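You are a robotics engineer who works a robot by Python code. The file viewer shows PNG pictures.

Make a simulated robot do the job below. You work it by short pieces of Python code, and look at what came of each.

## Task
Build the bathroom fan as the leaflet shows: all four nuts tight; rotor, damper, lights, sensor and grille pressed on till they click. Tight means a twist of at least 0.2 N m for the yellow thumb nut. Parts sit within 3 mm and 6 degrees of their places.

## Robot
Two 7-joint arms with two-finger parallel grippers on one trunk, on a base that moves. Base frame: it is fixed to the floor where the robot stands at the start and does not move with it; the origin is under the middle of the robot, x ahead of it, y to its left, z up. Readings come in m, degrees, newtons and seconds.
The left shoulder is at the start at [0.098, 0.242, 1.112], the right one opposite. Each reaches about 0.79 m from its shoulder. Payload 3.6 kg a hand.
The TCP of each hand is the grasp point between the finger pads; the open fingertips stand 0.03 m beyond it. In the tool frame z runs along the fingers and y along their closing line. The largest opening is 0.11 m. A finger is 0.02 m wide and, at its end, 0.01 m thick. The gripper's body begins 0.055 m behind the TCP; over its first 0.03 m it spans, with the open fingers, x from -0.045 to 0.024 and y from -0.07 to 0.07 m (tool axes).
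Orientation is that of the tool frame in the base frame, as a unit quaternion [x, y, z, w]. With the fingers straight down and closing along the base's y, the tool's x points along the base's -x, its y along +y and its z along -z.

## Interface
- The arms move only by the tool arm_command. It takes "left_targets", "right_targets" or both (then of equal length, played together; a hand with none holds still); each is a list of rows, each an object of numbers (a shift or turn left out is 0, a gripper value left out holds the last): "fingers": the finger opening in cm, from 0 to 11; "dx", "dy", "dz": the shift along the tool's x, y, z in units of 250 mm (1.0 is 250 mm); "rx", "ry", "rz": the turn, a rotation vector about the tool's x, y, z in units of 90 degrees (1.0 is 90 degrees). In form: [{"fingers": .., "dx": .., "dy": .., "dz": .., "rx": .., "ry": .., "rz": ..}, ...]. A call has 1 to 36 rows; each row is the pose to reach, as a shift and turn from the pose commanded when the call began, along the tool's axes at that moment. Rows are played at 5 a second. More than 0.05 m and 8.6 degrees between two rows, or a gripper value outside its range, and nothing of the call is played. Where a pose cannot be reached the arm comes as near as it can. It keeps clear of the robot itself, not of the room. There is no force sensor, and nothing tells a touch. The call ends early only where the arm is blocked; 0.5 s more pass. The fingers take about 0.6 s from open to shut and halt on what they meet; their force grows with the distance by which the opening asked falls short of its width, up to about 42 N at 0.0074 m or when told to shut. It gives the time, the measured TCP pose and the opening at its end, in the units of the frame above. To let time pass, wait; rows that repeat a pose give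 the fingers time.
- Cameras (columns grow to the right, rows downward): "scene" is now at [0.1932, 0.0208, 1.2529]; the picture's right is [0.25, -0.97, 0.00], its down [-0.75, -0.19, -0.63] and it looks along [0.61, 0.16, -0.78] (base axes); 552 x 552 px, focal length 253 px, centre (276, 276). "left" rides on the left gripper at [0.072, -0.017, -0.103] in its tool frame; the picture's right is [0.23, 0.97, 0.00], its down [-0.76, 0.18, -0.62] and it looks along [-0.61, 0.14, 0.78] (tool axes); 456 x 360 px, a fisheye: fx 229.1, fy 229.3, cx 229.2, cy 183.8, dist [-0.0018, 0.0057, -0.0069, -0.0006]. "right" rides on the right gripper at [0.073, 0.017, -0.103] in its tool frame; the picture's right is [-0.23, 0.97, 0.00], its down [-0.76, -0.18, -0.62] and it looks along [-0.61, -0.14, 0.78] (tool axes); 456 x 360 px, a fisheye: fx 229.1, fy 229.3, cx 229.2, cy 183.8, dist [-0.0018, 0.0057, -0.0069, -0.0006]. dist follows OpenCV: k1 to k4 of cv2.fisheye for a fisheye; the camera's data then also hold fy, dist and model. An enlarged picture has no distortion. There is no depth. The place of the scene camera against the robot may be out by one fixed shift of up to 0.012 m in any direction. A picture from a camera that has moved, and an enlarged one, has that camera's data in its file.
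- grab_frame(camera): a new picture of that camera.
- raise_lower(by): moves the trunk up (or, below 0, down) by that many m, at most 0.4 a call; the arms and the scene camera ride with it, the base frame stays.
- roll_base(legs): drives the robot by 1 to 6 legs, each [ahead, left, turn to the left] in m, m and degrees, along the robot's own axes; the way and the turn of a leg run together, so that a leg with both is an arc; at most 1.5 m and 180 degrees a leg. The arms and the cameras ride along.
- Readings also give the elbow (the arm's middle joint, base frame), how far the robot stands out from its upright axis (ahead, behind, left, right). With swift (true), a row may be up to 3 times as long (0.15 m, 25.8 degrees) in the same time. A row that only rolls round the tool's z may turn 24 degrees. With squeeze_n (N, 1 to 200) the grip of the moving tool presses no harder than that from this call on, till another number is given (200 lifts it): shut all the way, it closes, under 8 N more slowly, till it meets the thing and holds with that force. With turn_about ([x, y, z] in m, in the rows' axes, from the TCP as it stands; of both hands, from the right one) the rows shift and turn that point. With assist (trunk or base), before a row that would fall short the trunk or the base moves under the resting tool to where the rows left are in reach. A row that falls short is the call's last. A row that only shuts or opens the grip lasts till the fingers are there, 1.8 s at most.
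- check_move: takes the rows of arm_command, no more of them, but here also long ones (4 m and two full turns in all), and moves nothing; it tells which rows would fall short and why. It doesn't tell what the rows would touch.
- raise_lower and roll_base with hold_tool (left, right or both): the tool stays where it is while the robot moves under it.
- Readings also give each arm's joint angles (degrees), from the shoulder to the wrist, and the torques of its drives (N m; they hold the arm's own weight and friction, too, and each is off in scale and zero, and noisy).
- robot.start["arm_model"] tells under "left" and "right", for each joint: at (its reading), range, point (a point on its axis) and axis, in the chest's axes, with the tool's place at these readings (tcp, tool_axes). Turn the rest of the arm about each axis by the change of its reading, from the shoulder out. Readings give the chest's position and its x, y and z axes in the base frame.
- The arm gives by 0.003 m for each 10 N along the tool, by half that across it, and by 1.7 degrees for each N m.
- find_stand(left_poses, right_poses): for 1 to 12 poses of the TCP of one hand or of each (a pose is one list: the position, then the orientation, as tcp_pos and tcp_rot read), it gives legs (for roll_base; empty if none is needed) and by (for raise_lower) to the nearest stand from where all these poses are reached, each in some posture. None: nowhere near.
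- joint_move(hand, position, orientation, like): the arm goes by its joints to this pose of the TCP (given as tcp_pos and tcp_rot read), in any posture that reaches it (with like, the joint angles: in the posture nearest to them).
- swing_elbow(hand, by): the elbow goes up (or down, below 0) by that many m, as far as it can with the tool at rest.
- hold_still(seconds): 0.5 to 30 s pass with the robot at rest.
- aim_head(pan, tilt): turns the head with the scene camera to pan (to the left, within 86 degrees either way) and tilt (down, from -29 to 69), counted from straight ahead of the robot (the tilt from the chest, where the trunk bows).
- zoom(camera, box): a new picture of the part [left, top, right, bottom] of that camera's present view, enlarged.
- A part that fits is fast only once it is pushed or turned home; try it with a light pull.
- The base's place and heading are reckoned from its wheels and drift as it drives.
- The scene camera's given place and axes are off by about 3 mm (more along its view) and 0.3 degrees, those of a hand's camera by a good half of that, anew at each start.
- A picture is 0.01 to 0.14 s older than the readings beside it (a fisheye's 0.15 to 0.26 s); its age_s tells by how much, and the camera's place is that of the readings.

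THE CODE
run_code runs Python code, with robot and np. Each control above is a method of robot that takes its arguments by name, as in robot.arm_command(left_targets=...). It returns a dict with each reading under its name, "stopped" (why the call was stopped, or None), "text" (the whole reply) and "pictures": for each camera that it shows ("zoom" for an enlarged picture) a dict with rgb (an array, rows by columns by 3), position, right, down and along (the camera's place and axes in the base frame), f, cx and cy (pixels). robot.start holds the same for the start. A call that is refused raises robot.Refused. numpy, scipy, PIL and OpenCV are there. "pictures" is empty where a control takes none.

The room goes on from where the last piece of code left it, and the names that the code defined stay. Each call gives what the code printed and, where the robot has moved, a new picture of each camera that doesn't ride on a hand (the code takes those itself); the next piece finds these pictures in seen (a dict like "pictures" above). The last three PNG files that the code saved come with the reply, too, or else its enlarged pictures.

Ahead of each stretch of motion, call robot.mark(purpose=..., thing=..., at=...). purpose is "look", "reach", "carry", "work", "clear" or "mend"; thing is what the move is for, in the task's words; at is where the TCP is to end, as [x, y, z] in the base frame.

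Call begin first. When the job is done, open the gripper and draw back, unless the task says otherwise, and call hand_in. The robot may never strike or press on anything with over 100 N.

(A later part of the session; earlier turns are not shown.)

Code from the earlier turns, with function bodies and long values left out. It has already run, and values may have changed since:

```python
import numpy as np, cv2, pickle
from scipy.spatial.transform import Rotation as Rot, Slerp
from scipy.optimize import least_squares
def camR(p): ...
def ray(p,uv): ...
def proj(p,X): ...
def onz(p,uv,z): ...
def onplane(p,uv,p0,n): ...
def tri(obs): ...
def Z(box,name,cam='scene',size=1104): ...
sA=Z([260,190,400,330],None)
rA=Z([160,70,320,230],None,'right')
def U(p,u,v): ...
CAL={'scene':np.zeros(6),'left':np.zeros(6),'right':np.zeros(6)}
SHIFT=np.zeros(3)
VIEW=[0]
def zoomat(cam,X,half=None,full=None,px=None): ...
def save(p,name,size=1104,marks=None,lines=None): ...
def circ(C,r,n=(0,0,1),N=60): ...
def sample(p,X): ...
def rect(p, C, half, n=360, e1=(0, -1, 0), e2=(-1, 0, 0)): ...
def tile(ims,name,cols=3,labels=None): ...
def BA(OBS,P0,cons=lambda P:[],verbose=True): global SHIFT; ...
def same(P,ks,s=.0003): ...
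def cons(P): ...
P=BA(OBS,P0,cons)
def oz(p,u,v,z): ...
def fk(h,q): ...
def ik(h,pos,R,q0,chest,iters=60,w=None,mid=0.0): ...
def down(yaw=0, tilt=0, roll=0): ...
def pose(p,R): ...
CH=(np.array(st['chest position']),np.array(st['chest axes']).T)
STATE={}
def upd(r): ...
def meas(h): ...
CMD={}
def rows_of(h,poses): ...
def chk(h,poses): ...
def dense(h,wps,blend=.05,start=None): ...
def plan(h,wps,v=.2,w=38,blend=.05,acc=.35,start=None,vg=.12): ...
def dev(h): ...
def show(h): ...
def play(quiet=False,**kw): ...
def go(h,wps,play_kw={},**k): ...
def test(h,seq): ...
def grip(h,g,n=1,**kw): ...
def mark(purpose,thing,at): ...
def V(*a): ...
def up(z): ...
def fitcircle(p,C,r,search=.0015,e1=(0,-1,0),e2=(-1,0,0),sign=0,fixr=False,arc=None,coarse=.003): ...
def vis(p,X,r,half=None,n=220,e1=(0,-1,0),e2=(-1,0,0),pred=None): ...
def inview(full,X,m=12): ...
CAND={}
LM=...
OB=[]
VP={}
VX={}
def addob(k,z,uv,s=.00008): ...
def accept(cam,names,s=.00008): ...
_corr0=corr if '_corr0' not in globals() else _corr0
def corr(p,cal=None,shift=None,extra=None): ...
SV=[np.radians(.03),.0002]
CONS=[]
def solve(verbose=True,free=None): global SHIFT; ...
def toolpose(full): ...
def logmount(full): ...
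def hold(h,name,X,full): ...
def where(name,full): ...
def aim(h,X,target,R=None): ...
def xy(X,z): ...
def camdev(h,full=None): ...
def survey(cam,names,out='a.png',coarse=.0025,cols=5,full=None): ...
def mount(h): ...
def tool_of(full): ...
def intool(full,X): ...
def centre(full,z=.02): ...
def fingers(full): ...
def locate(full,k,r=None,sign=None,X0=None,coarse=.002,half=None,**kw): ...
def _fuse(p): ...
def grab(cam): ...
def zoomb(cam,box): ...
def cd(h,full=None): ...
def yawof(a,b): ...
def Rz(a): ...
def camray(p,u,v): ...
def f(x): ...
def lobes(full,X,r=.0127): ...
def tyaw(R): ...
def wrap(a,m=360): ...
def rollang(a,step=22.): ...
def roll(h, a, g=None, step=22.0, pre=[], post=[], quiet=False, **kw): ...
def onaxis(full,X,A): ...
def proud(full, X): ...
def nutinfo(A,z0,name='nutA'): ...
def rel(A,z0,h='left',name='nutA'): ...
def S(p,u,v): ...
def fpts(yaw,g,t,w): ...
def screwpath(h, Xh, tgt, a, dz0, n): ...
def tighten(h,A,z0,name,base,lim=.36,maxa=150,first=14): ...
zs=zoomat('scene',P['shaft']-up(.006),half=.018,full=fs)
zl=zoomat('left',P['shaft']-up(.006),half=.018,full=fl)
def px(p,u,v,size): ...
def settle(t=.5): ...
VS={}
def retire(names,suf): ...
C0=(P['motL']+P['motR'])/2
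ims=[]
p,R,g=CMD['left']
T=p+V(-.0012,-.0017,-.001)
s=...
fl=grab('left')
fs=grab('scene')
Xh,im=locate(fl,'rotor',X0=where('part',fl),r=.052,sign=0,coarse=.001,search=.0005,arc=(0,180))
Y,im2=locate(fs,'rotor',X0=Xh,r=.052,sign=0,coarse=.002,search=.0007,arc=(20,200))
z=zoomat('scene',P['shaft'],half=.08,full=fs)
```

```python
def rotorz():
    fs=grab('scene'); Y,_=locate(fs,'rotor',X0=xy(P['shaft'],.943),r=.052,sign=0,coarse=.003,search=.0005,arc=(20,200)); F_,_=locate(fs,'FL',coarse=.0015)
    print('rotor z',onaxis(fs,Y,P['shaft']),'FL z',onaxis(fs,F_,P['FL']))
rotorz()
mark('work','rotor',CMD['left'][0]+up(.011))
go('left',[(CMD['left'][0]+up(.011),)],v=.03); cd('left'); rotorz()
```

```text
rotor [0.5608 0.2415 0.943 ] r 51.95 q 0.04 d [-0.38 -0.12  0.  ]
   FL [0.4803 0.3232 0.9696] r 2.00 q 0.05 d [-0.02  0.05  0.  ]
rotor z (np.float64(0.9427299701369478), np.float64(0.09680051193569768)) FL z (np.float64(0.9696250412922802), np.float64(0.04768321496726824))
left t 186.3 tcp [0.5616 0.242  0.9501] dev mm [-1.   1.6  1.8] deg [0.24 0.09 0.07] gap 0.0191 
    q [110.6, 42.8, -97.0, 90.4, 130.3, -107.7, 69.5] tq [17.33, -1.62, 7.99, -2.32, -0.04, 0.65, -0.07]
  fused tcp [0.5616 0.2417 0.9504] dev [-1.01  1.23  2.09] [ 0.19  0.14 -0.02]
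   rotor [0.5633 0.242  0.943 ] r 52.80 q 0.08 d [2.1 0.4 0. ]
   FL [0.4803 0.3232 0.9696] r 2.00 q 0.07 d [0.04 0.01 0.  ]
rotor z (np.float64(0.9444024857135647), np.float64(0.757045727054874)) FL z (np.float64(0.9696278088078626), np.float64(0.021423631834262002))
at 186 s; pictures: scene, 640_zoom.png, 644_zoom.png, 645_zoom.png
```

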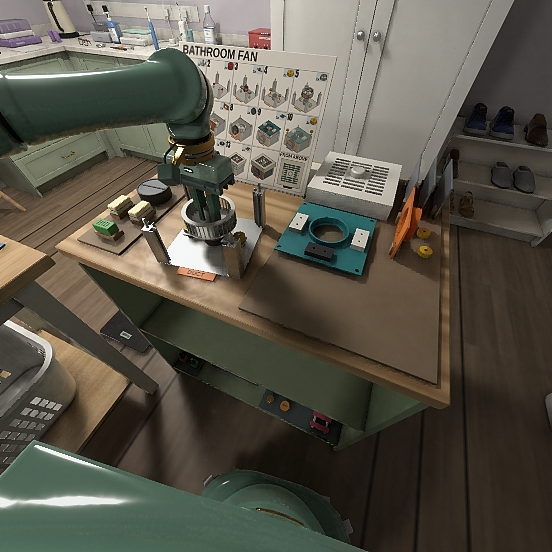

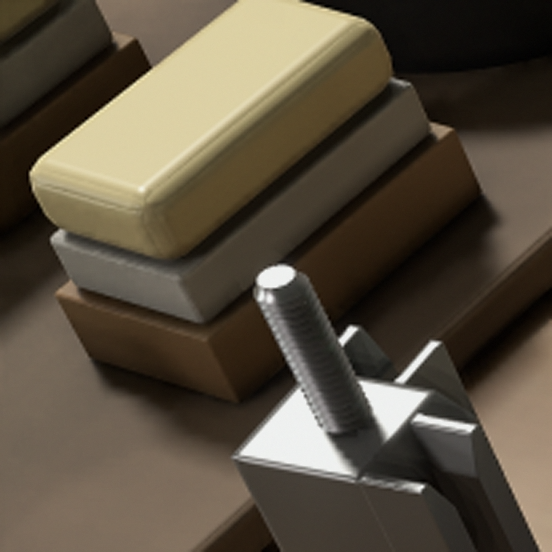

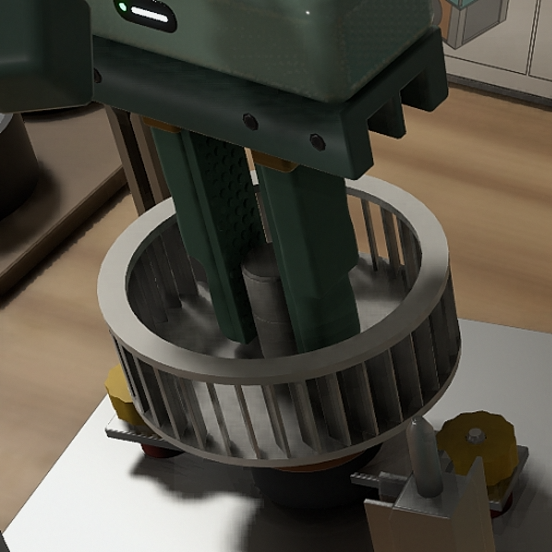

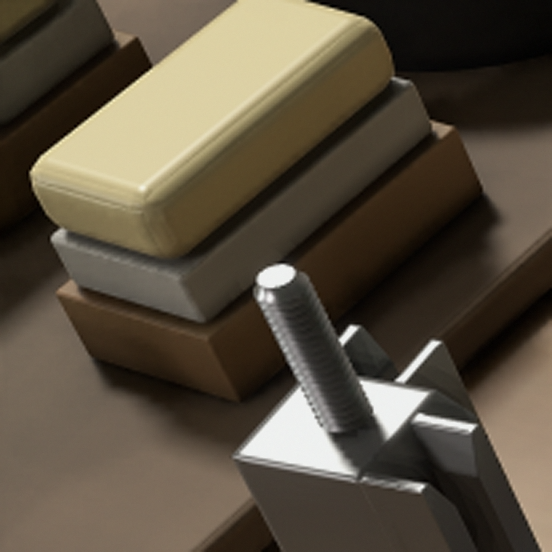

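```python
p,R,g=CMD['left']
mark('mend','rotor',xy(p,.9452))
s=plan('left',[(xy(p,.9665),)],v=.05)
st_=s[-1]
s+=plan('left',[(xy(p,.9575),Rz(12)@R)],v=.02,w=30,start=st_)
play(left=s); fl=grab('left'); d=cd('left',fl); print(where('part',fl))
if d[2]<3.2:
    go('left',[(xy(p,.9325),)],v=.03); fl=grab('left'); cd('left',fl); print(where('part',fl))
    fs=grab('scene'); Y,_=locate(fs,'rotor',X0=xy(P['shaft'],.942),r=.052,sign=0,coarse=.004,search=.0005,arc=(20,200)); print(onaxis(fs,Y,P['shaft']))
    Xh,im=locate(fl,'rotor',X0=where('part',fl),r=.052,sign=0,coarse=.002,search=.001,arc=(0,180))
z=zoomat('scene',P['shaft'],half=.08); save(z,'a.png',600)
```

```text
left t 187.8 tcp [0.5613 0.2421 0.9594] dev mm [-1.3  1.7  1.9] deg [ 0.23  0.34 -0.34] gap 0.0191 
    q [113.2, 42.6, -99.3, 90.1, 132.0, -107.0, 80.5] tq [15.91, -0.24, 8.08, -2.6, -0.23, 0.45, -0.1]
  fused tcp [0.5617 0.242  0.9586] dev [-0.91  1.6   1.1 ] [ 0.17  0.29 -0.3 ]
[0.5617 0.2416 0.9559]
left t 189.2 tcp [0.5615 0.2427 0.9461] dev mm [-1.1  2.3 13.6] deg [ 0.23  0.   -0.  ] gap 0.0191 
    q [111.3, 42.6, -99.1, 90.1, 129.7, -105.3, 79.9] tq [5.3, -2.08, 0.78, -0.92, 0.28, 1.37, 0.12]
  fused tcp [0.5611 0.2427 0.9457] dev [-1.51  2.28 13.22] [ 0.14 -0.01 -0.09]
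[0.5611 0.2422 0.943 ]
   rotor [0.5621 0.2421 0.942 ] r 52.15 q 0.04 d [0.93 0.49 0.  ]
(np.float64(0.942738156897452), np.float64(0.07130391543091608))
   rotor [0.5609 0.2423 0.943 ] r 51.89 q 0.13 d [-0.17  0.05  0.  ]
at 189 s; pictures: scene, a.png
```

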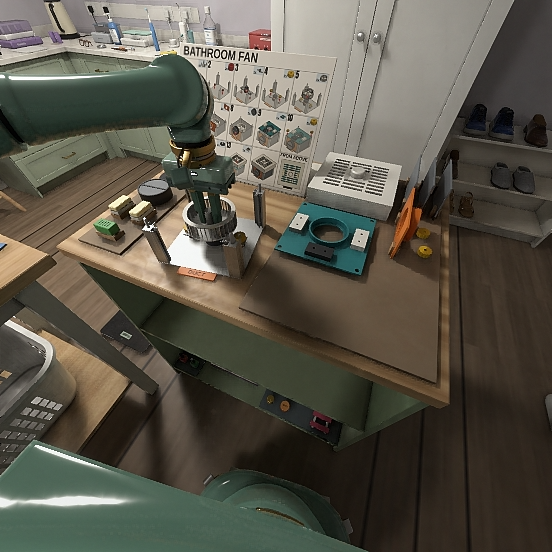

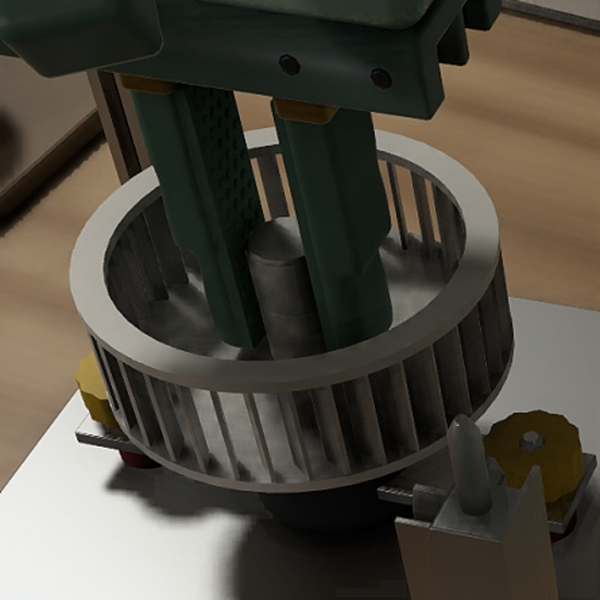

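```python
def rotorz():
    fs=grab('scene'); Y,_=locate(fs,'rotor',X0=xy(P['shaft'],.944),r=.052,sign=0,fixr=True,coarse=.005,search=.0005,arc=(20,200)); F_,_=locate(fs,'FL',coarse=.0025)
    print('rotor z',onaxis(fs,Y,P['shaft']),'FL z',onaxis(fs,F_,P['FL']))
    return fs
T=xy(CMD['left'][0],.947)
mark('work','rotor',T)
go('left',[(T,)],v=.03); cd('left'); fs=rotorz()
save(zoomat('scene',P['shaft'],half=.08),'a.png',600)
```

```text
left t 190.0 tcp [0.5616 0.2427 0.9461] dev mm [-1.   2.3 -0.9] deg [ 0.23  0.   -0.  ] gap 0.0191 
    q [111.8, 43.0, -99.2, 91.0, 129.9, -105.4, 80.4] tq [20.03, -0.75, 10.55, -2.86, -0.34, 0.61, -0.06]
  fused tcp [0.5611 0.2427 0.9457] dev [-1.45  2.32 -1.26] [ 0.13  0.02 -0.09]
   rotor [0.5599 0.2404 0.944 ] r 52.00 q 0.05 d [-1.29 -1.18  0.  ]
   FL [0.4803 0.3231 0.9696] r 2.00 q 0.05 d [ 0.06 -0.09  0.  ]
rotor z (np.float64(0.9427898350733902), np.float64(0.33018214303006527)) FL z (np.float64(0.969591445969511), np.float64(0.10151858796266992))
at 190 s; pictures: scene, a.png
```

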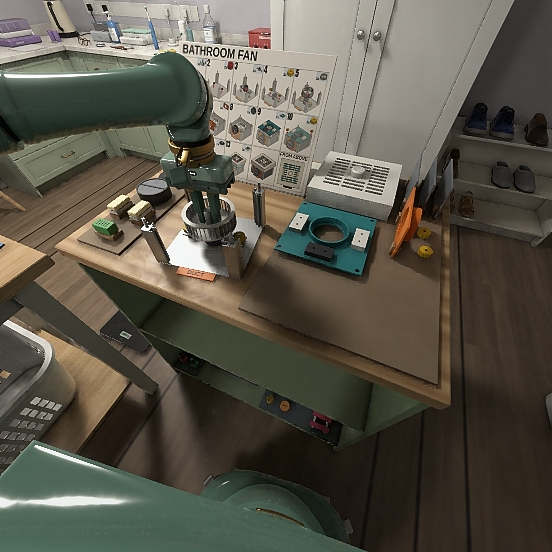

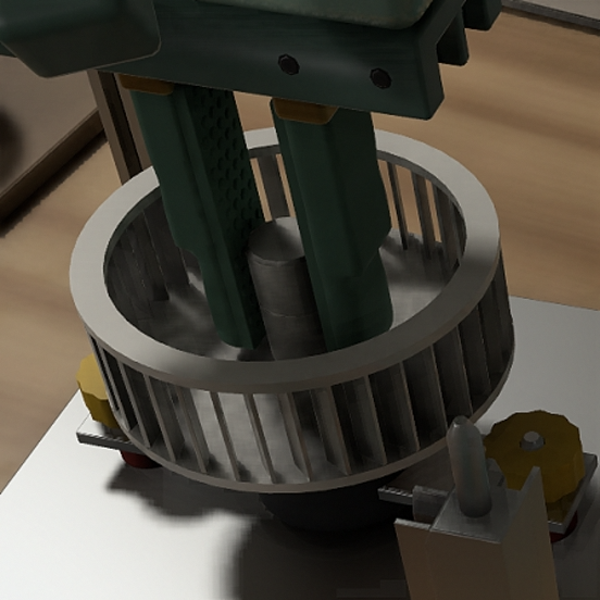

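```python
zb=zoomb('scene',[150,340,400,552]); save(zb,'a.png',1104)
for nm,uv in dict(wheelL=(265,760),wheelL2=(365,730),wheelR=(875,960),wheelR2=(792,865),front=(600,790),front2=(420,742)).items():
    print(nm,[oz(zb,*uv,z_) for z_ in (.03,.1,.2)])
print('cab',oz(zb,125,318,0),oz(zb,820,662,0),'shelf',oz(zb,484,470,.1),oz(zb,484,470,.06))
fs=grab('scene'); print('left table',onz(corr(fs),(155,393),0),[onz(corr(fs),(55,260),z_) for z_ in (.75,.85)])
lt=zoomb('left',[280,0,456,176])
print(tri([(corr(fs),(54,260)),(corr(dict(position=VP[('left',0)][2],right=VP[('left',0)][1][:,0],down=VP[('left',0)][1][:,1],along=VP[('left',0)][1][:,2],cam='left',view=('left',0),f=229.1,fy=229.3,cx=229.2,cy=183.8,model='fisheye',dist=[-0.0018,0.0057,-0.0069,-0.0006])),(897/2.5,232/2.5))]))
def chest_at(B,h): return (V(B[0],B[1],0)+Rz(h)@(CH[0]-V(.001,.003,0)),Rz(h)@CH[1])
qr=np.array(STATE['right_joint angles']); ql=np.array(STATE['left_joint angles'])
for B,h in (((.125,.11),10),((.135,.11),6)):
    c=chest_at(B,h); print(B,h)
    for nm,p,yaw in [('w3',[.82,-.246,.96],-9.5),('w3up',[.81,-.244,1.05],-9.5),('w1up',[.825,-.177,1.05],-9.5),('grille',[.835,-.043,.945],-9.5),('Lwall',[.56,.3245,1.07],0),('Lwall',[.56,.3245,.96],0),('Bwall',[.644,.24,1.07],-90),('Fwall',[.477,.24,1.07],-90),('Fwall',[.477,.24,.96],-90),('Rwall',[.56,.158,1.07],0),('cover',[.624,0,.91],-9.5),('nutC',[.622,-.2,.9],-9.5),('FLnut',[.48,.323,.99],-90),('BRnut',[.64,.16,.99],-90)]:
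        q,e=ik('right',p,down(yaw),qr,c,100); print('  R',nm,np.round(q),round(e,4))
    for nm,p,yaw in [('disc',[.764,.452,.905],0),('sensor',[.517,.475,.91],80),('fan',[.56,.24,1.0],0),('sens',[.497,.24,1.0],90),('park',[.47,.56,1.08],0)]:
        q,e=ik('left',p,down(yaw),ql,c,100); print('  L',nm,np.round(q),round(e,4))
```

```text
wheelL [array([0.1519, 0.2573, 0.03  ]), array([0.1541, 0.2433, 0.1   ]), array([0.1572, 0.2233, 0.2   ])]
wheelL2 [array([0.1919, 0.181 , 0.03  ]), array([0.1918, 0.1714, 0.1   ]), array([0.1917, 0.1577, 0.2   ])]
wheelR [array([ 0.1515, -0.26  ,  0.03  ]), array([ 0.1537, -0.2443,  0.1   ]), array([ 0.1568, -0.2219,  0.2   ])]
wheelR2 [array([ 0.1924, -0.1901,  0.03  ]), array([ 0.1923, -0.1784,  0.1   ]), array([ 0.192 , -0.1617,  0.2   ])]
front [array([ 0.2014, -0.0265,  0.03  ]), array([ 0.2007, -0.0242,  0.1   ]), array([ 0.1997, -0.0209,  0.2   ])]
front2 [array([0.1955, 0.1319, 0.03  ]), array([0.1952, 0.1251, 0.1   ]), array([0.1947, 0.1154, 0.2   ])]
cab [0.4692 0.5642 0.    ] [ 0.3398 -0.2046  0.    ] shelf [0.4007 0.1305 0.1   ] [0.4081 0.1346 0.06  ]
left table [0.3648 0.6277 0.    ] [array([0.4945, 0.695 , 0.75  ]), array([0.4335, 0.5585, 0.85  ])]
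(array([0.4431, 0.5927, 0.8296]), [0.004124936553748336, 0.004124936553748234])
(0.125, 0.11) 10
  R w3 [ 130.   50. -132.   63.  -97.   88. -172.] 0.0458
  R w3up [ 141.   50. -132.   67. -101.   98. -172.] 0.0556
  R w1up [ 142.   37. -144.   61.  -81.   91. -172.] 0.0455
  R grille [ 117.   22. -123.   46.  -90.   96. -172.] 0.0004
  R Lwall [ 126.  -15.  -92.   60. -104.  115. -133.] 0.0001
  R Lwall [ 113.  -14.  -96.   68. -110.  104. -122.] 0.0
  R Bwall [ 120.   -1.  -88.   64. -118.  123.  -56.] 0.0001
  R Fwall [ 121.    0.  -80.   98. -111.  120.  -21.] 0.0
  R Fwall [ 108.    1.  -88.  104. -121.  111.  -13.] 0.0
  R Rwall [ 126.   18.  -89.  101. -105.  114. -124.] 0.0
  R cover [ 111.   45. -102.  114. -118.   98. -123.] 0.0
  R nutC [ 119.   77. -113.  116. -120.   99. -153.] 0.0001
  R FLnut [ 112.  -14.  -87.   82. -118.  113.  -21.] 0.0
  R BRnut [ 111.   17.  -88.   89. -121.  116.  -46.] 0.0001
  L disc [ 102.   15.  -92.   33.  125. -106.   42.] 0.0
  L sensor [ 121.   63. -114.  119.  122.  -95.  153.] 0.0
  L fan [ 122.   23.  -98.  106.  139. -103.  104.] 0.0
  L sens [ 154.   14. -128.  120.  149.  -63.  172.] 0.0
  L park [ 139.   75. -101.  112.  161. -138.   82.] 0.0001
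(0.135, 0.11) 6
  R w3 [ 124.   45. -123.   63. -101.   90. -172.] 0.0409
  R w3up [ 135.   46. -125.   67. -102.   99. -172.] 0.0495
  R w1up [ 137.   33. -137.   59.  -85.   93. -172.] 0.0429
  R grille [ 116.   16. -122.   43.  -90.   96. -172.] 0.003
  R Lwall [ 127.  -21.  -92.   55. -103.  115. -136.] 0.0001
  R Lwall [ 114.  -20.  -96.   63. -108.  104. -124.] 0.0001
  R Bwall [ 121.   -7.  -88.   59. -117.  123.  -58.] 0.0
  R Fwall [ 122.   -5.  -80.   95. -110.  118.  -22.] 0.0001
  R Fwall [ 108.   -4.  -88.  101. -120.  110.  -14.] 0.0
  R Rwall [ 126.   12.  -89.   98. -104.  113. -125.] 0.0
  R cover [ 110.   40. -101.  111. -117.   98. -123.] 0.0
  R nutC [ 116.   71. -110.  115. -119.   98. -152.] 0.0002
  R FLnut [ 113.  -19.  -87.   78. -116.  112.  -22.] 0.0
  R BRnut [ 111.   11.  -88.   86. -120.  115.  -47.] 0.0002
  L disc [ 102.   28.  -94.   52.  125. -105.   51.] 0.0
  L sensor [ 123.   72. -115.  125.  121.  -98.  155.] 0.0
  L fan [ 123.   29.  -98.  113.  139. -102.  108.] 0.0
  L sens [ 160.   16. -133.  127.  150.  -59.  171.] 0.0
  L park [ 164.   82. -125.  116.  164. -141.   84.] 0.0001
at 190 s; pictures: a.png
```

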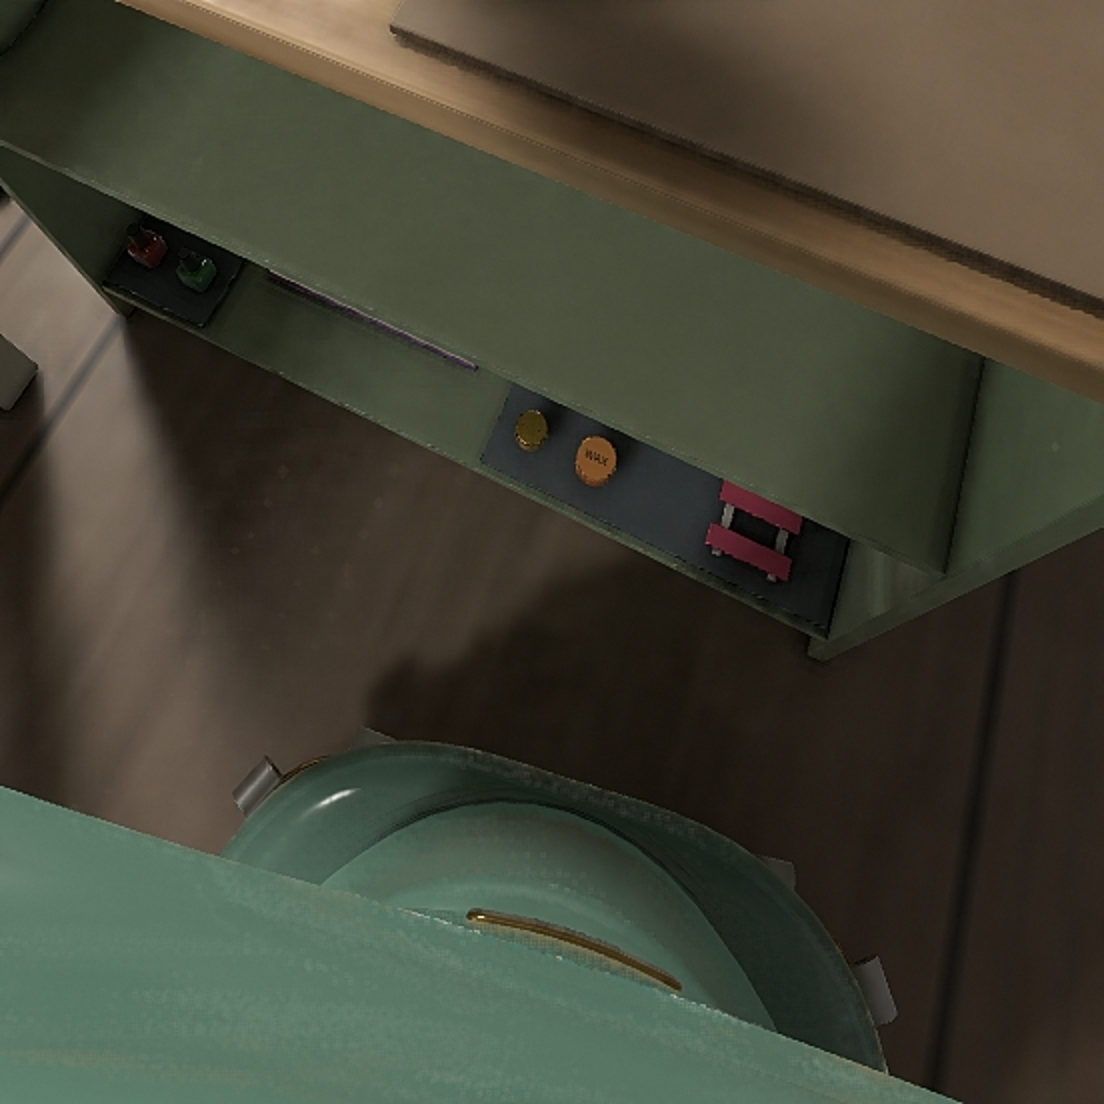

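```python
p,R,g=CMD['left']
mark('clear','rotor',[.40,.40,1.09])
play(left=[(p-up(.002),R,0),(p-up(.002),R,.034)],quiet=True)
sl=plan('left',[(xy(p,.99),),(xy(p,1.06),),(V(.40,.40,1.09),down(0),.06)],blend=.05)
pr,Rr,gr=CMD['right']
an=rollang(170,14.); sr=[(pr,Rr@Rz(a),.11+(.022-.11)*a/170) for a in an]
print(test('left',sl),test('right',sr),len(sl),len(sr))
play(left=sl,right=sr)
fs=grab('scene'); survey('scene',['FL','studLtop','covFR','covBL','nutC'],None,coarse=.001); CAND.clear()
save(zoomat('scene',P['shaft'],half=.13),'a.png',700)
```

```text
every row is in reach every row is in reach 12 14
left t 193.9 tcp [0.3994 0.4013 1.091 ] dev mm [-0.6  1.3  1. ] deg [-0.11  0.23 -0.11] gap 0.0601 
    q [150.6, 77.6, -111.5, 113.0, 164.6, -141.2, 91.6] tq [7.79, -8.28, 6.64, -3.19, 0.02, 0.2, -0.08]
right t 193.9 tcp [ 0.4173 -0.3592  1.1305] dev mm [-2.7  0.8  0.5] deg [-0.23  0.04 -0.15] gap 0.0218 
    q [137.7, 68.6, -92.7, 108.3, -130.1, 151.3, 1.5] tq [9.41, -6.69, 5.17, -2.36, -0.11, 0.0, -0.03]
s FL r2.00 q0.05 [-0.02 -0.14]
s studLtop r2.00 q0.12 [ 0.41 -0.55]
s covFR r4.39 q0.05 [-0.02 -0.04]
s covBL r4.37 q0.05 [-0.14 -0.13]
s nutC r3.18 q0.04 [-0.09  0.01]
at 194 s; pictures: scene, a.png
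```

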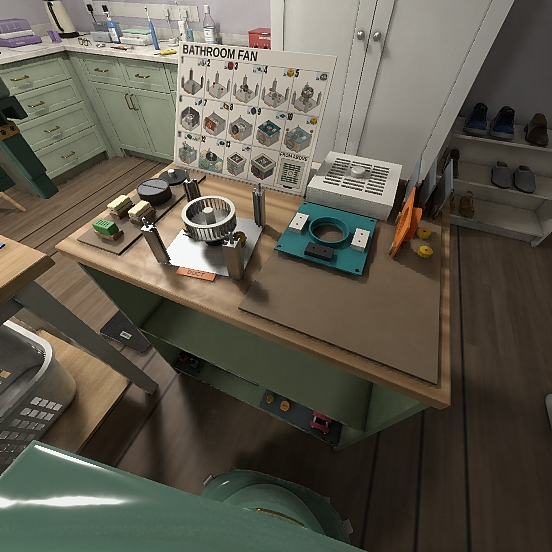

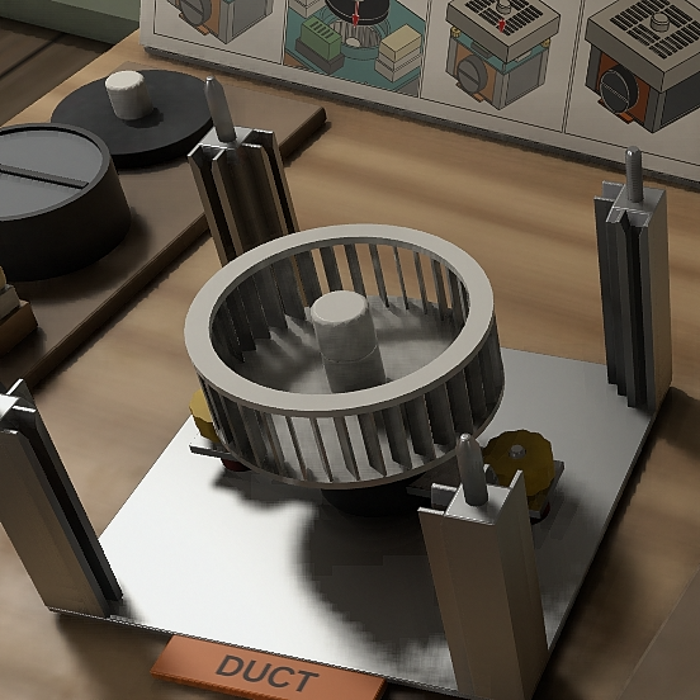

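```python
fl=grab('left'); fs=grab('scene')
FC=(P['studLtop']+P['studRtop'])/2; FY=yawof(P['studLtop'],P['studRtop']); print(FC,FY)
def fan(x,y,z): return xy(FC,0)+Rz(FY)@V(x,y,0)+up(z)
ims=[];lab=[];POST={}
for nm,(sx,sy) in dict(FL=(-1,1),FR=(-1,-1),BL=(1,1),BR=(1,-1)).items():
    C=fan(sx*.081,sy*.081,.951)
    for full in (fs,fl):
        z=zoomat(full['cam'],C+up(.008),half=.03,full=full); POST[nm,full['cam']]=z
        im=rect(z,C,.02,400,Rz(FY)@V(0,-1,0),Rz(FY)@V(-1,0,0)).astype(float); im=(255*(im/np.percentile(im,99.5)).clip(0,1)**.7).astype(np.uint8)
        im[200,::4]=(0,255,0); im[::4,200]=(0,255,0); ims.append(im); lab.append(nm+full['cam'])
tile(ims,'a.png',4,lab)
```

```text
[0.5606 0.2415 0.8943] -0.6297370806177514
at 194 s; pictures: a.png
```

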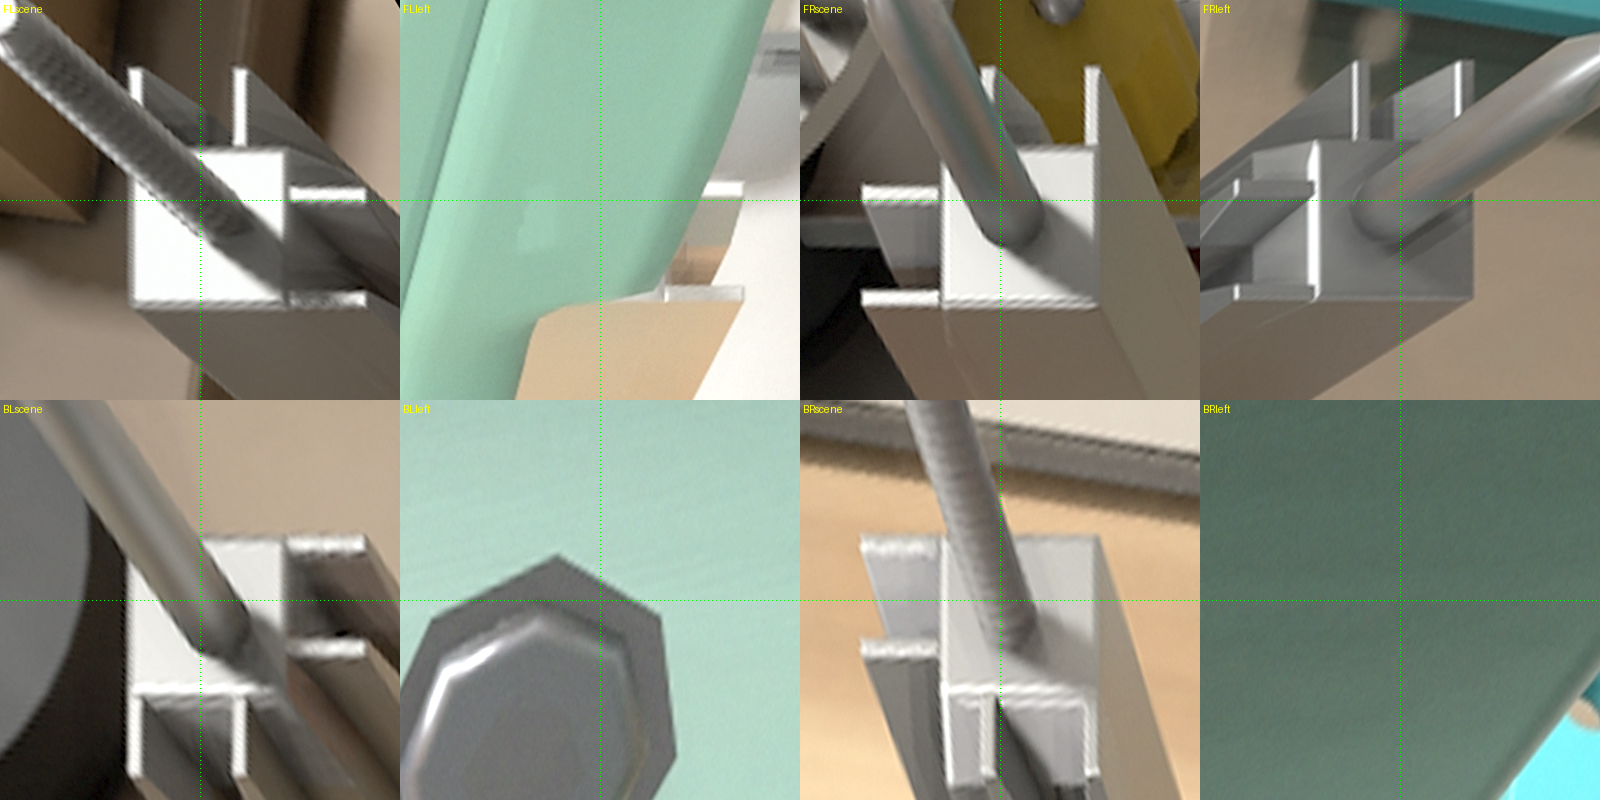

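```python
mark('reach','wall',[.618,-.095,1.13])
od0=list(STATE['robot x, y, heading'])
r=robot.roll_base(legs=[[.114,.083,20.]]); upd(r); VIEW[0]+=1; print(r['text'])
r=robot.aim_head(pan=-17,tilt=50); upd(r); VIEW[0]+=1
print(STATE['head pan, tilt'],STATE['robot x, y, heading'])
```

```text
time: 196.0
left_tcp_pos: [0.3356, 0.6144, 1.0909]
left_tcp_rot: [-0.172, 0.985, -0.002, -0.002]
left_finger_gap: 0.0601
left_joint angles: [150.6, 77.7, -111.5, 113.1, 164.6, -141.2, 91.5]
left_joint torques: [8.23, -8.27, 6.56, -2.88, 0.03, 0.16, -0.04]
left_elbow: [0.0692, 0.668, 1.178]
right_tcp_pos: [0.6124, -0.0958, 1.1301]
right_tcp_rot: [1.0, 0.0, 0.0, 0.0]
right_finger_gap: 0.0218
right_joint angles: [137.7, 68.6, -92.6, 108.4, -130.0, 151.3, 1.6]
right_joint torques: [8.76, -5.64, 5.12, -1.8, 0.16, -0.21, -0.04]
right_elbow: [0.476, -0.3176, 1.1924]
trunk travel left (down, up): [-0.23, 0.533]
robot x, y, heading: [0.0973, 0.1021, 20.1]
stands out: [0.507, 0.287, 0.608, 0.588]
chest position: [0.171, 0.1276, 1.1166]
chest axes: [[0.9175, 0.3331, -0.2174], [-0.3411, 0.94, 0.0005], [0.2045, 0.0737, 0.9761]]
head pan, tilt: [14.3, 50.8]
[-16.9, 50.1] [0.0972, 0.1019, 20.1]
at 197 s; pictures: scene
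```

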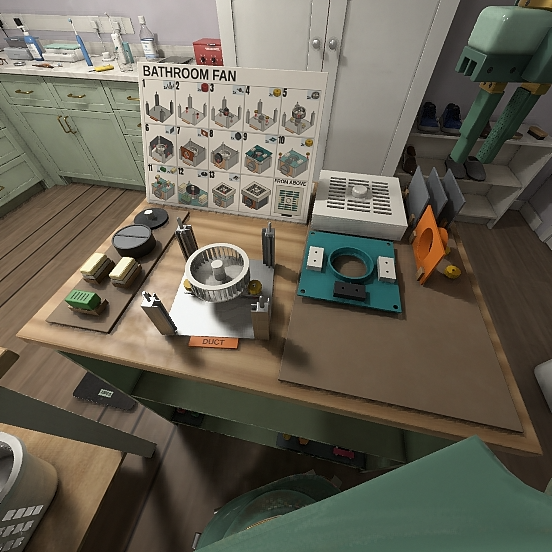

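```python
lib15='''
def rebase(od0,od1):
    Rm=Rz(od1[2]-od0[2])
    for h in CMD:
        p,R,g=CMD[h]; CMD[h]=(V(od1[0],od1[1],0)+Rm@(p-V(od0[0],od0[1],0)),Rm@R,g)
def movemap(a,t):
    Rm=Rz(a); t=V(t[0],t[1],0)
    for k in P: P[k]=Rm@P[k]+t
    for v in list(VP):
        if v[1]<EPOCH[0]: c,R,p=VP[v]; VP[v]=(c,Rm@R,Rm@p+t)
def fitplanar(A,B):
    A=np.array(A)[:,:2]; B=np.array(B)[:,:2]; a=A-A.mean(0); b=B-B.mean(0)
    th=np.degrees(np.arctan2((a[:,0]*b[:,1]-a[:,1]*b[:,0]).sum(),(a*b).sum())); t=B.mean(0)-Rz(th)[:2,:2]@A.mean(0)
    return th,t,(B-(A@Rz(th)[:2,:2].T+t))*1000
HEAD={}
EPOCH=[0]
def heading(v): return [hd for e,hd in sorted(HEAD.items()) if e<=v[1]][-1]
def corr(p,cal=None,shift=None,extra=None):
    v=p.get('view',('',0))
    return _corr0(p,cal,Rz(heading(v))@SHIFT,VX.get(v) if extra is None else extra)
'''
open('/workdir/lib15.py','w').write(lib15); exec(lib15)
src=open('/workdir/lib14.py').read().replace("(vc==0)[:,None]*sh","(vc==0)[:,None]*(HR@sh)").replace("    nv=len(views);","    HR=np.array([Rz(heading(v)) for v in views])\n    nv=len(views);")
open('/workdir/lib16.py','w').write(src); exec(src)
HEAD[0]=0.; HEAD[VIEW[0]-1]=20.; EPOCH[0]=VIEW[0]-1
rebase(od0,STATE['robot x, y, heading']); show('left'); show('right')
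CAND.clear()
ks=['FL','covFR','covFL','covBR','covBL','sockL1','sockR2','sockS1','nutC']
survey('scene',ks,'a.png',coarse=.008)
print(fitplanar([P[k] for k in ks],[CAND['scene',k][3] for k in ks]))
survey('right',['covFR','covFL','covBR','covBL','sockL1','sockR1','sockR2','sockS1','nutC','nutD','FL'],'b.png',coarse=.008)
fr=grab('right'); save(fr,'c.png',900)
```

```text
left t 197.4 tcp [0.3357 0.6146 1.0905] dev mm [-0.7  3.2  0.5] deg [-0.27  0.19 -0.19] gap 0.0601 
    q [150.6, 77.7, -111.5, 113.1, 164.6, -141.2, 91.6] tq [8.33, -7.6, 6.71, -2.84, 0.11, 0.23, -0.05]
right t 197.4 tcp [ 0.6121 -0.0957  1.1302] dev mm [-3.   0.2  0.2] deg [ 0. -0.  0.] gap 0.0218 
    q [137.6, 68.6, -92.6, 108.4, -130.0, 151.2, 1.6] tq [9.39, -5.63, 5.32, -1.91, 0.03, -0.08, -0.09]
s FL r2.00 q0.03 [0.78 1.93]
s covFR r4.36 q0.04 [2.35 2.07]
s covFL r4.43 q0.04 [1.7  2.22]
s covBR r4.38 q0.05 [2.47 2.72]
s covBL r4.41 q0.05 [1.88 2.88]
s sockL1 r2.51 q0.05 [1.91 2.45]
s sockR2 r2.48 q0.05 [2.38 2.48]
s sockS1 r2.42 q0.04 [1.99 2.15]
s nutC r3.21 q0.05 [2.88 2.45]
(np.float64(0.22934397373144894), array([ 0.0021, -0.    ]), array([[-0.0393,  0.0403],
       [-0.022 , -0.0201],
       [-0.0309,  0.0245],
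       [-0.0015, -0.0183],
       [ 0.0507,  0.0433],
       [ 0.0873, -0.0091],
       [-0.0017,  0.0062],
       [-0.0143, -0.0601],
       [-0.0284, -0.0067]]))
r covFR r4.35 q0.04 [-0.98  3.64]
r covFL r4.44 q0.03 [-1.54  3.93]
r covBR r4.12 q0.03 [-0.65  3.9 ]
r covBL r4.55 q0.03 [-1.14  4.54]
r sockL1 r2.51 q0.04 [-1.37  4.22]
r sockR1 r2.51 q0.04 [-0.93  4.  ]
r sockR2 r2.49 q0.04 [-0.94  4.11]
r sockS1 r2.48 q0.05 [-1.38  3.98]
r nutC r3.20 q0.04 [-0.42  3.84]
r nutD r3.21 q0.05 [-0.25  4.06]
r FL r2.00 q0.08 [-2.69  4.24]
at 197 s; pictures: a.png, b.png, c.png
```

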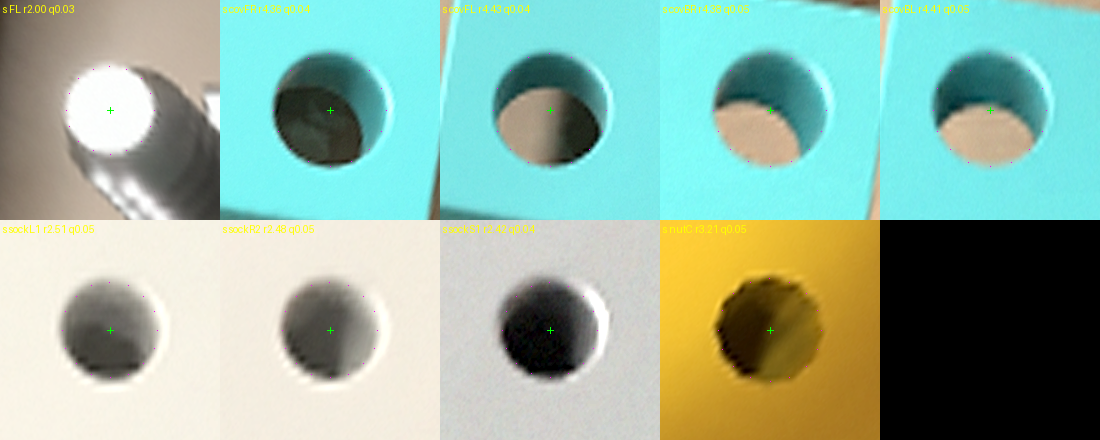

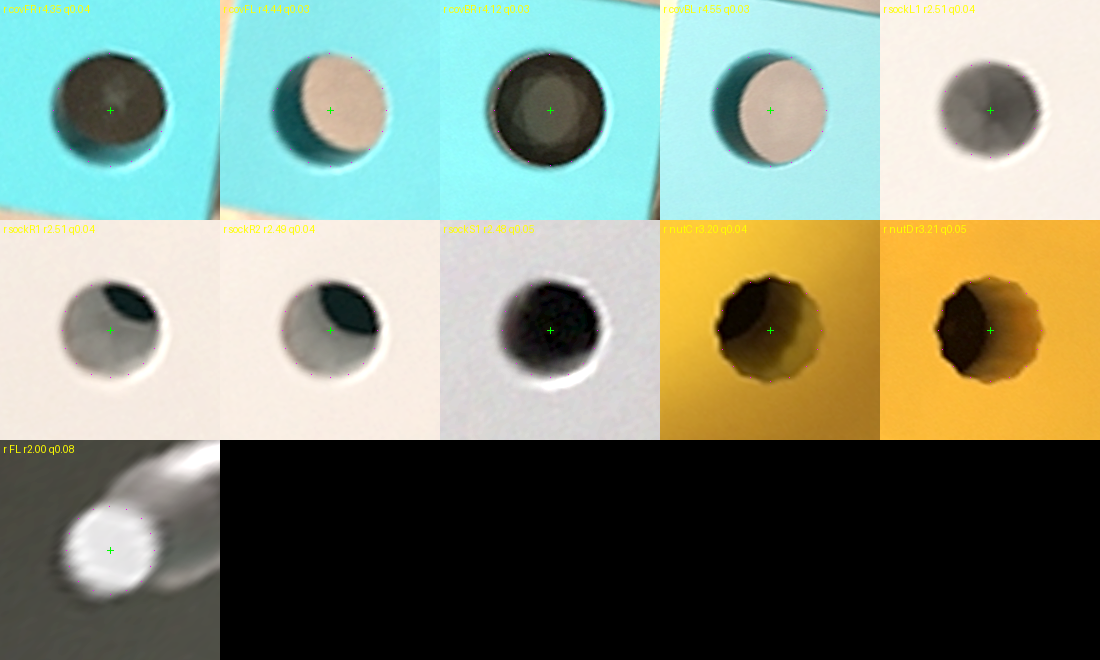

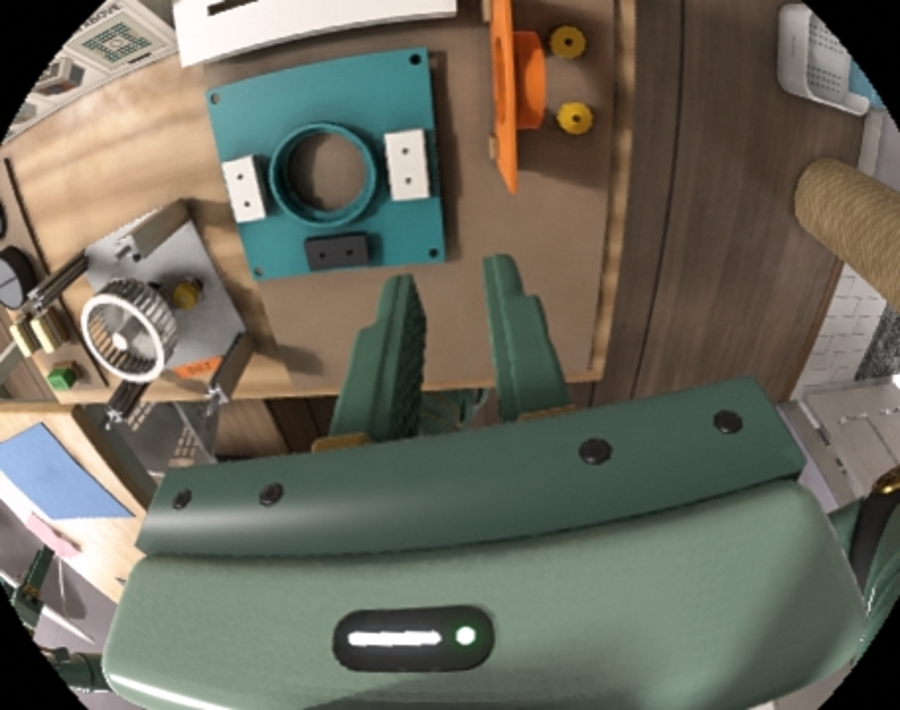

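```python
lib17='''
def solve(verbose=True,drift=False):
    global SHIFT
    names=sorted(set(o[0] for o in OB)); views=sorted(set(o[1] for o in OB)); cams=['scene','left','right']
    ni={n:i for i,n in enumerate(names)}; vi={v:i for i,v in enumerate(views)}
    oi=np.array([ni[o[0]] for o in OB]); ov=np.array([vi[o[1]] for o in OB]); od=np.array([o[2] for o in OB]); os_=np.array([o[3] for o in OB])
    vc=np.array([cams.index(VP[v][0]) for v in views]); vR=np.array([VP[v][1] for v in views]); vt=np.array([VP[v][2] for v in views])
    a=np.cross(od,[0,1,0]); a/=np.linalg.norm(a,axis=1)[:,None]; b=np.cross(od,a)
    MC={h:mount(h) for h in CPRI}
    vs=np.array([VS.get(v,[np.radians(.03)]*3+[.0003]*3 if v[0]=='scene' else [SV[0]]*3+[SV[1]]*3) for v in views])
    HR=np.array([Rz(heading(v)) for v in views]); old=np.array([v[1]<EPOCH[0] for v in views])
    nv=len(views); P00=np.array([P[n] for n in names])
    def unpack(x): return x[:18].reshape(3,6),x[18:21],x[24:24+6*nv].reshape(nv,6),x[24+6*nv:].reshape(-1,3)
    def f(x):
        cal,sh,ex,X=unpack(x); Rd=Rz(np.degrees(x[21]))
        vR_=np.where(old[:,None,None],Rd@vR,vR); vt_=np.where(old[:,None],vt@Rd.T+V(x[22],x[23],0),vt)
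        R=Rot.from_rotvec(ex[:,:3]).as_matrix()@vR_@Rot.from_rotvec(cal[vc,:3]).as_matrix()
        t=vt_+np.einsum('nij,nj->ni',vR_,cal[vc,3:])+ex[:,3:]+(vc==0)[:,None]*(HR@sh)
        c=np.einsum('nji,nj->ni',R[ov],X[oi]-t[ov]); sg=np.hypot(os_,np.linalg.norm(c,axis=1)*2e-4)
        Pd=dict(P); Pd.update({n:X[i] for n,i in ni.items()})
        r=[(c*a).sum(1)/sg,(c*b).sum(1)/sg,cal[0,:3]/np.radians(.3),cal[0,3:]/.003,sh/.007,(cal[1:,:3]/np.radians(.17)).ravel(),(cal[1:,3:]/.0017).ravel(),(ex/vs).ravel(),((X-P00)/.03).ravel(),x[21:24]/(.02 if drift else .0004)]
        for h,(tt,ss) in CPRI.items():
            t_,Rm_=MC[h]; r.append((t_+Rm_@cal[cams.index(h),3:]-tt)/ss)
        for cf in CONS: r.append(np.array(cf(Pd),float))
        return np.concatenate(r)
    x0=np.concatenate([CAL[c] for c in cams]+[SHIFT,np.zeros(3)]+[VX.get(v,np.zeros(6)) for v in views]+[P00.ravel()])
    s=least_squares(f,x0,x_scale=1e-3,loss='soft_l1',f_scale=2.5,max_nfev=30 if drift else 12)
    cal,sh,ex,X=unpack(s.x); SHIFT=sh
    movemap(np.degrees(s.x[21]),s.x[22:24])
    for i,c in enumerate(cams): CAL[c]=cal[i]
    for v,i in vi.items(): VX[v]=ex[i]
    for n,i in ni.items(): P[n]=X[i]
    N=len(OB); e=np.hypot(s.fun[:N],s.fun[N:2*N])
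    if verbose:
        for i,c in enumerate(cams): print(c,np.round(np.degrees(cal[i,:3]),3),np.round(cal[i,3:]*1000,2))
        print('shift',np.round(sh*1000,2),'drift',round(np.degrees(s.x[21]),3),np.round(s.x[22:24]*1000,2))
    print('rms',round(float(np.sqrt(np.mean(e**2)/2)),2),'bad',[(OB[i][0],OB[i][1],round(e[i],1)) for i in np.where(e>4)[0]],{v:(np.round(np.degrees(ex[i,:3]),2).tolist(),np.round(ex[i,3:]*1000,1).tolist()) for v,i in vi.items() if v[1]>=VIEW[0]-1})
'''
open('/workdir/lib17.py','w').write(lib17); exec(lib17)
for c in ('scene','right'): accept(c,[k for (cc,k) in list(CAND) if cc==c],.0001)
P['w1']=V(.8313,-.1772,.952);P['w2']=V(.8255,-.2112,.952);P['w3']=V(.8195,-.2458,.952);P['or']=V(.664,-.145,.952)
SV[:]=[np.radians(.07),.0005]
solve(drift=True)
FC=(P['studLtop']+P['studRtop'])/2; FY=yawof(P['studLtop'],P['studRtop']); print(FC,FY,P['FL'])
P['BR']=fan(.081,-.081,P['FL'][2]); P['FR']=fan(-.081,-.081,.9735); P['BL']=fan(.081,.081,.9735)
fs=grab('scene'); ims=[];lab=[]
for k in ('FR','BL','BR'):
    for full in (fs,fr):
        z=zoomat(full['cam'],P[k],half=.012,full=full); POST[k,full['cam'],2]=z; ims.append(vis(z,P[k],.002,half=.006,n=300)); lab.append(k+full['cam'])
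    z=POST[k,'scene']; 
tile(ims,'a.png',6,lab)
```

```text
scene [-0.     0.444  0.195] [ 3.76  2.74 -1.38]
left [ 0.071 -0.063  0.069] [ 0.06 -0.19  1.06]
right [-0.055  0.109  0.083] [-0.98 -1.09 -0.7 ]
shift [-1.36 -2.61 -3.69] drift 0.217 [-0.06  0.82]
rms 0.21 bad [] {('right', 101): ([-0.02, -0.02, 0.01], [0.2, -0.1, -0.1]), ('scene', 101): ([-0.0, 0.0, -0.0], [-0.1, 0.0, 0.0])}
[0.5596 0.2445 0.8946] -0.35868130189328873 [0.4789 0.3259 0.9698]
at 197 s; pictures: a.png
```

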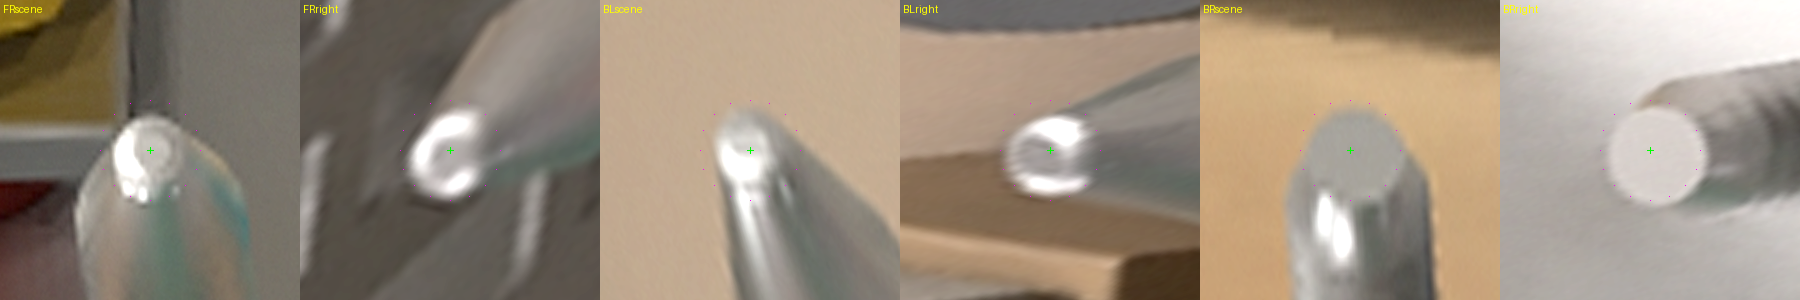

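```python
def pick(k,z,u,v,half=.006,n=300,s=.00012,X0=None):
    X=(P[k] if X0 is None else X0)+V(-(v-n/2),-(u-n/2),0)*2*half/n; addob(k,z,proj(corr(z),X),s)
for k,c,u,v in [('FR','scene',151,151),('FR','right',151,157),('BL','scene',148,146),('BL','right',145,155),('BR','scene',156,158),('BR','right',157,157)]: pick(k,POST[k,c,2],u,v)
def pincons(P):
    a,b,c,d=P['FL'],P['FR'],P['BR'],P['BL']; L=np.linalg.norm
    return list((a+c-b-d)[:2]/.0001)+[(L((a-c)[:2])-L((b-d)[:2]))/.0001,(L((a-b)[:2])-L((b-c)[:2]))/.0001,(a[2]-c[2])/.0001,(b[2]-d[2])/.0001]+list(((a+c)-P['studLtop']-P['studRtop'])[:2]/.0002)
CONS.append(pincons); solve(False)
LM['FR']=LM['BL']=(.0013,0)
def fanpose():
    global FC,FY
    Q=np.array([P[k][:2] for k in ('FL','FR','BR','BL')]); M=np.array([[-1,1],[-1,-1],[1,-1],[1,1]])*.081
    FY,t,e=fitplanar(M,Q); FC=V(t[0],t[1],.894); print('fan',FC,round(FY,2),np.abs(e).max().round(2),P['FL'][2],P['FR'][2])
fanpose()
R=Rz(-9.3)@CMD['right'][1]
T=xy(P['w1'],1.0)+V(.001,0,0)
mark('reach','wall',T)
s=plan('right',[(xy(T,1.05)-V(.02,0,0),R,.018),(T,)],blend=.06); print(test('right',s)); play(right=s); settle()
fr=grab('right'); cd('right',fr)
z=zoomat('right',P['w1'],half=.1,full=fr)
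def wall_lines(C,yaw,L=.141,t=.004,H=.0):
    return [[C+Rz(yaw)@V(a*L/2,b*t/2,-H) for a,b in ((1,1),(1,-1),(-1,-1),(-1,1),(1,1))]]
save(z,'a.png',1000,lines=wall_lines(P['w1'],-9.3)+wall_lines(P['w2'],-9.3)+wall_lines(P['w3'],-9.3)+fingers(fr))
```

```text
rms 0.22 bad [] {('right', 101): ([-0.02, -0.01, 0.01], [0.2, -0.1, -0.1]), ('scene', 101): ([-0.0, 0.0, -0.0], [-0.1, 0.0, 0.0])}
fan [0.5595 0.2444 0.894 ] -0.38 0.03 0.9697643028889256 0.9736539882989157
every row is in reach
right t 199.8 tcp [ 0.8297 -0.1722  1.0005] dev mm [-3.2  1.   0.5] deg [ 0.03  0.34 -0.1 ] gap 0.0183 
    q [114.8, 51.2, -97.6, 49.0, -125.9, 119.3, -13.5] tq [14.69, -2.97, 4.63, -1.01, 0.03, -0.23, -0.03]
  fused tcp [ 0.8298 -0.172   1.0002] dev [-3.11  1.21  0.24] [ 0.05  0.19 -0.1 ]
at 200 s; pictures: scene, a.png
```

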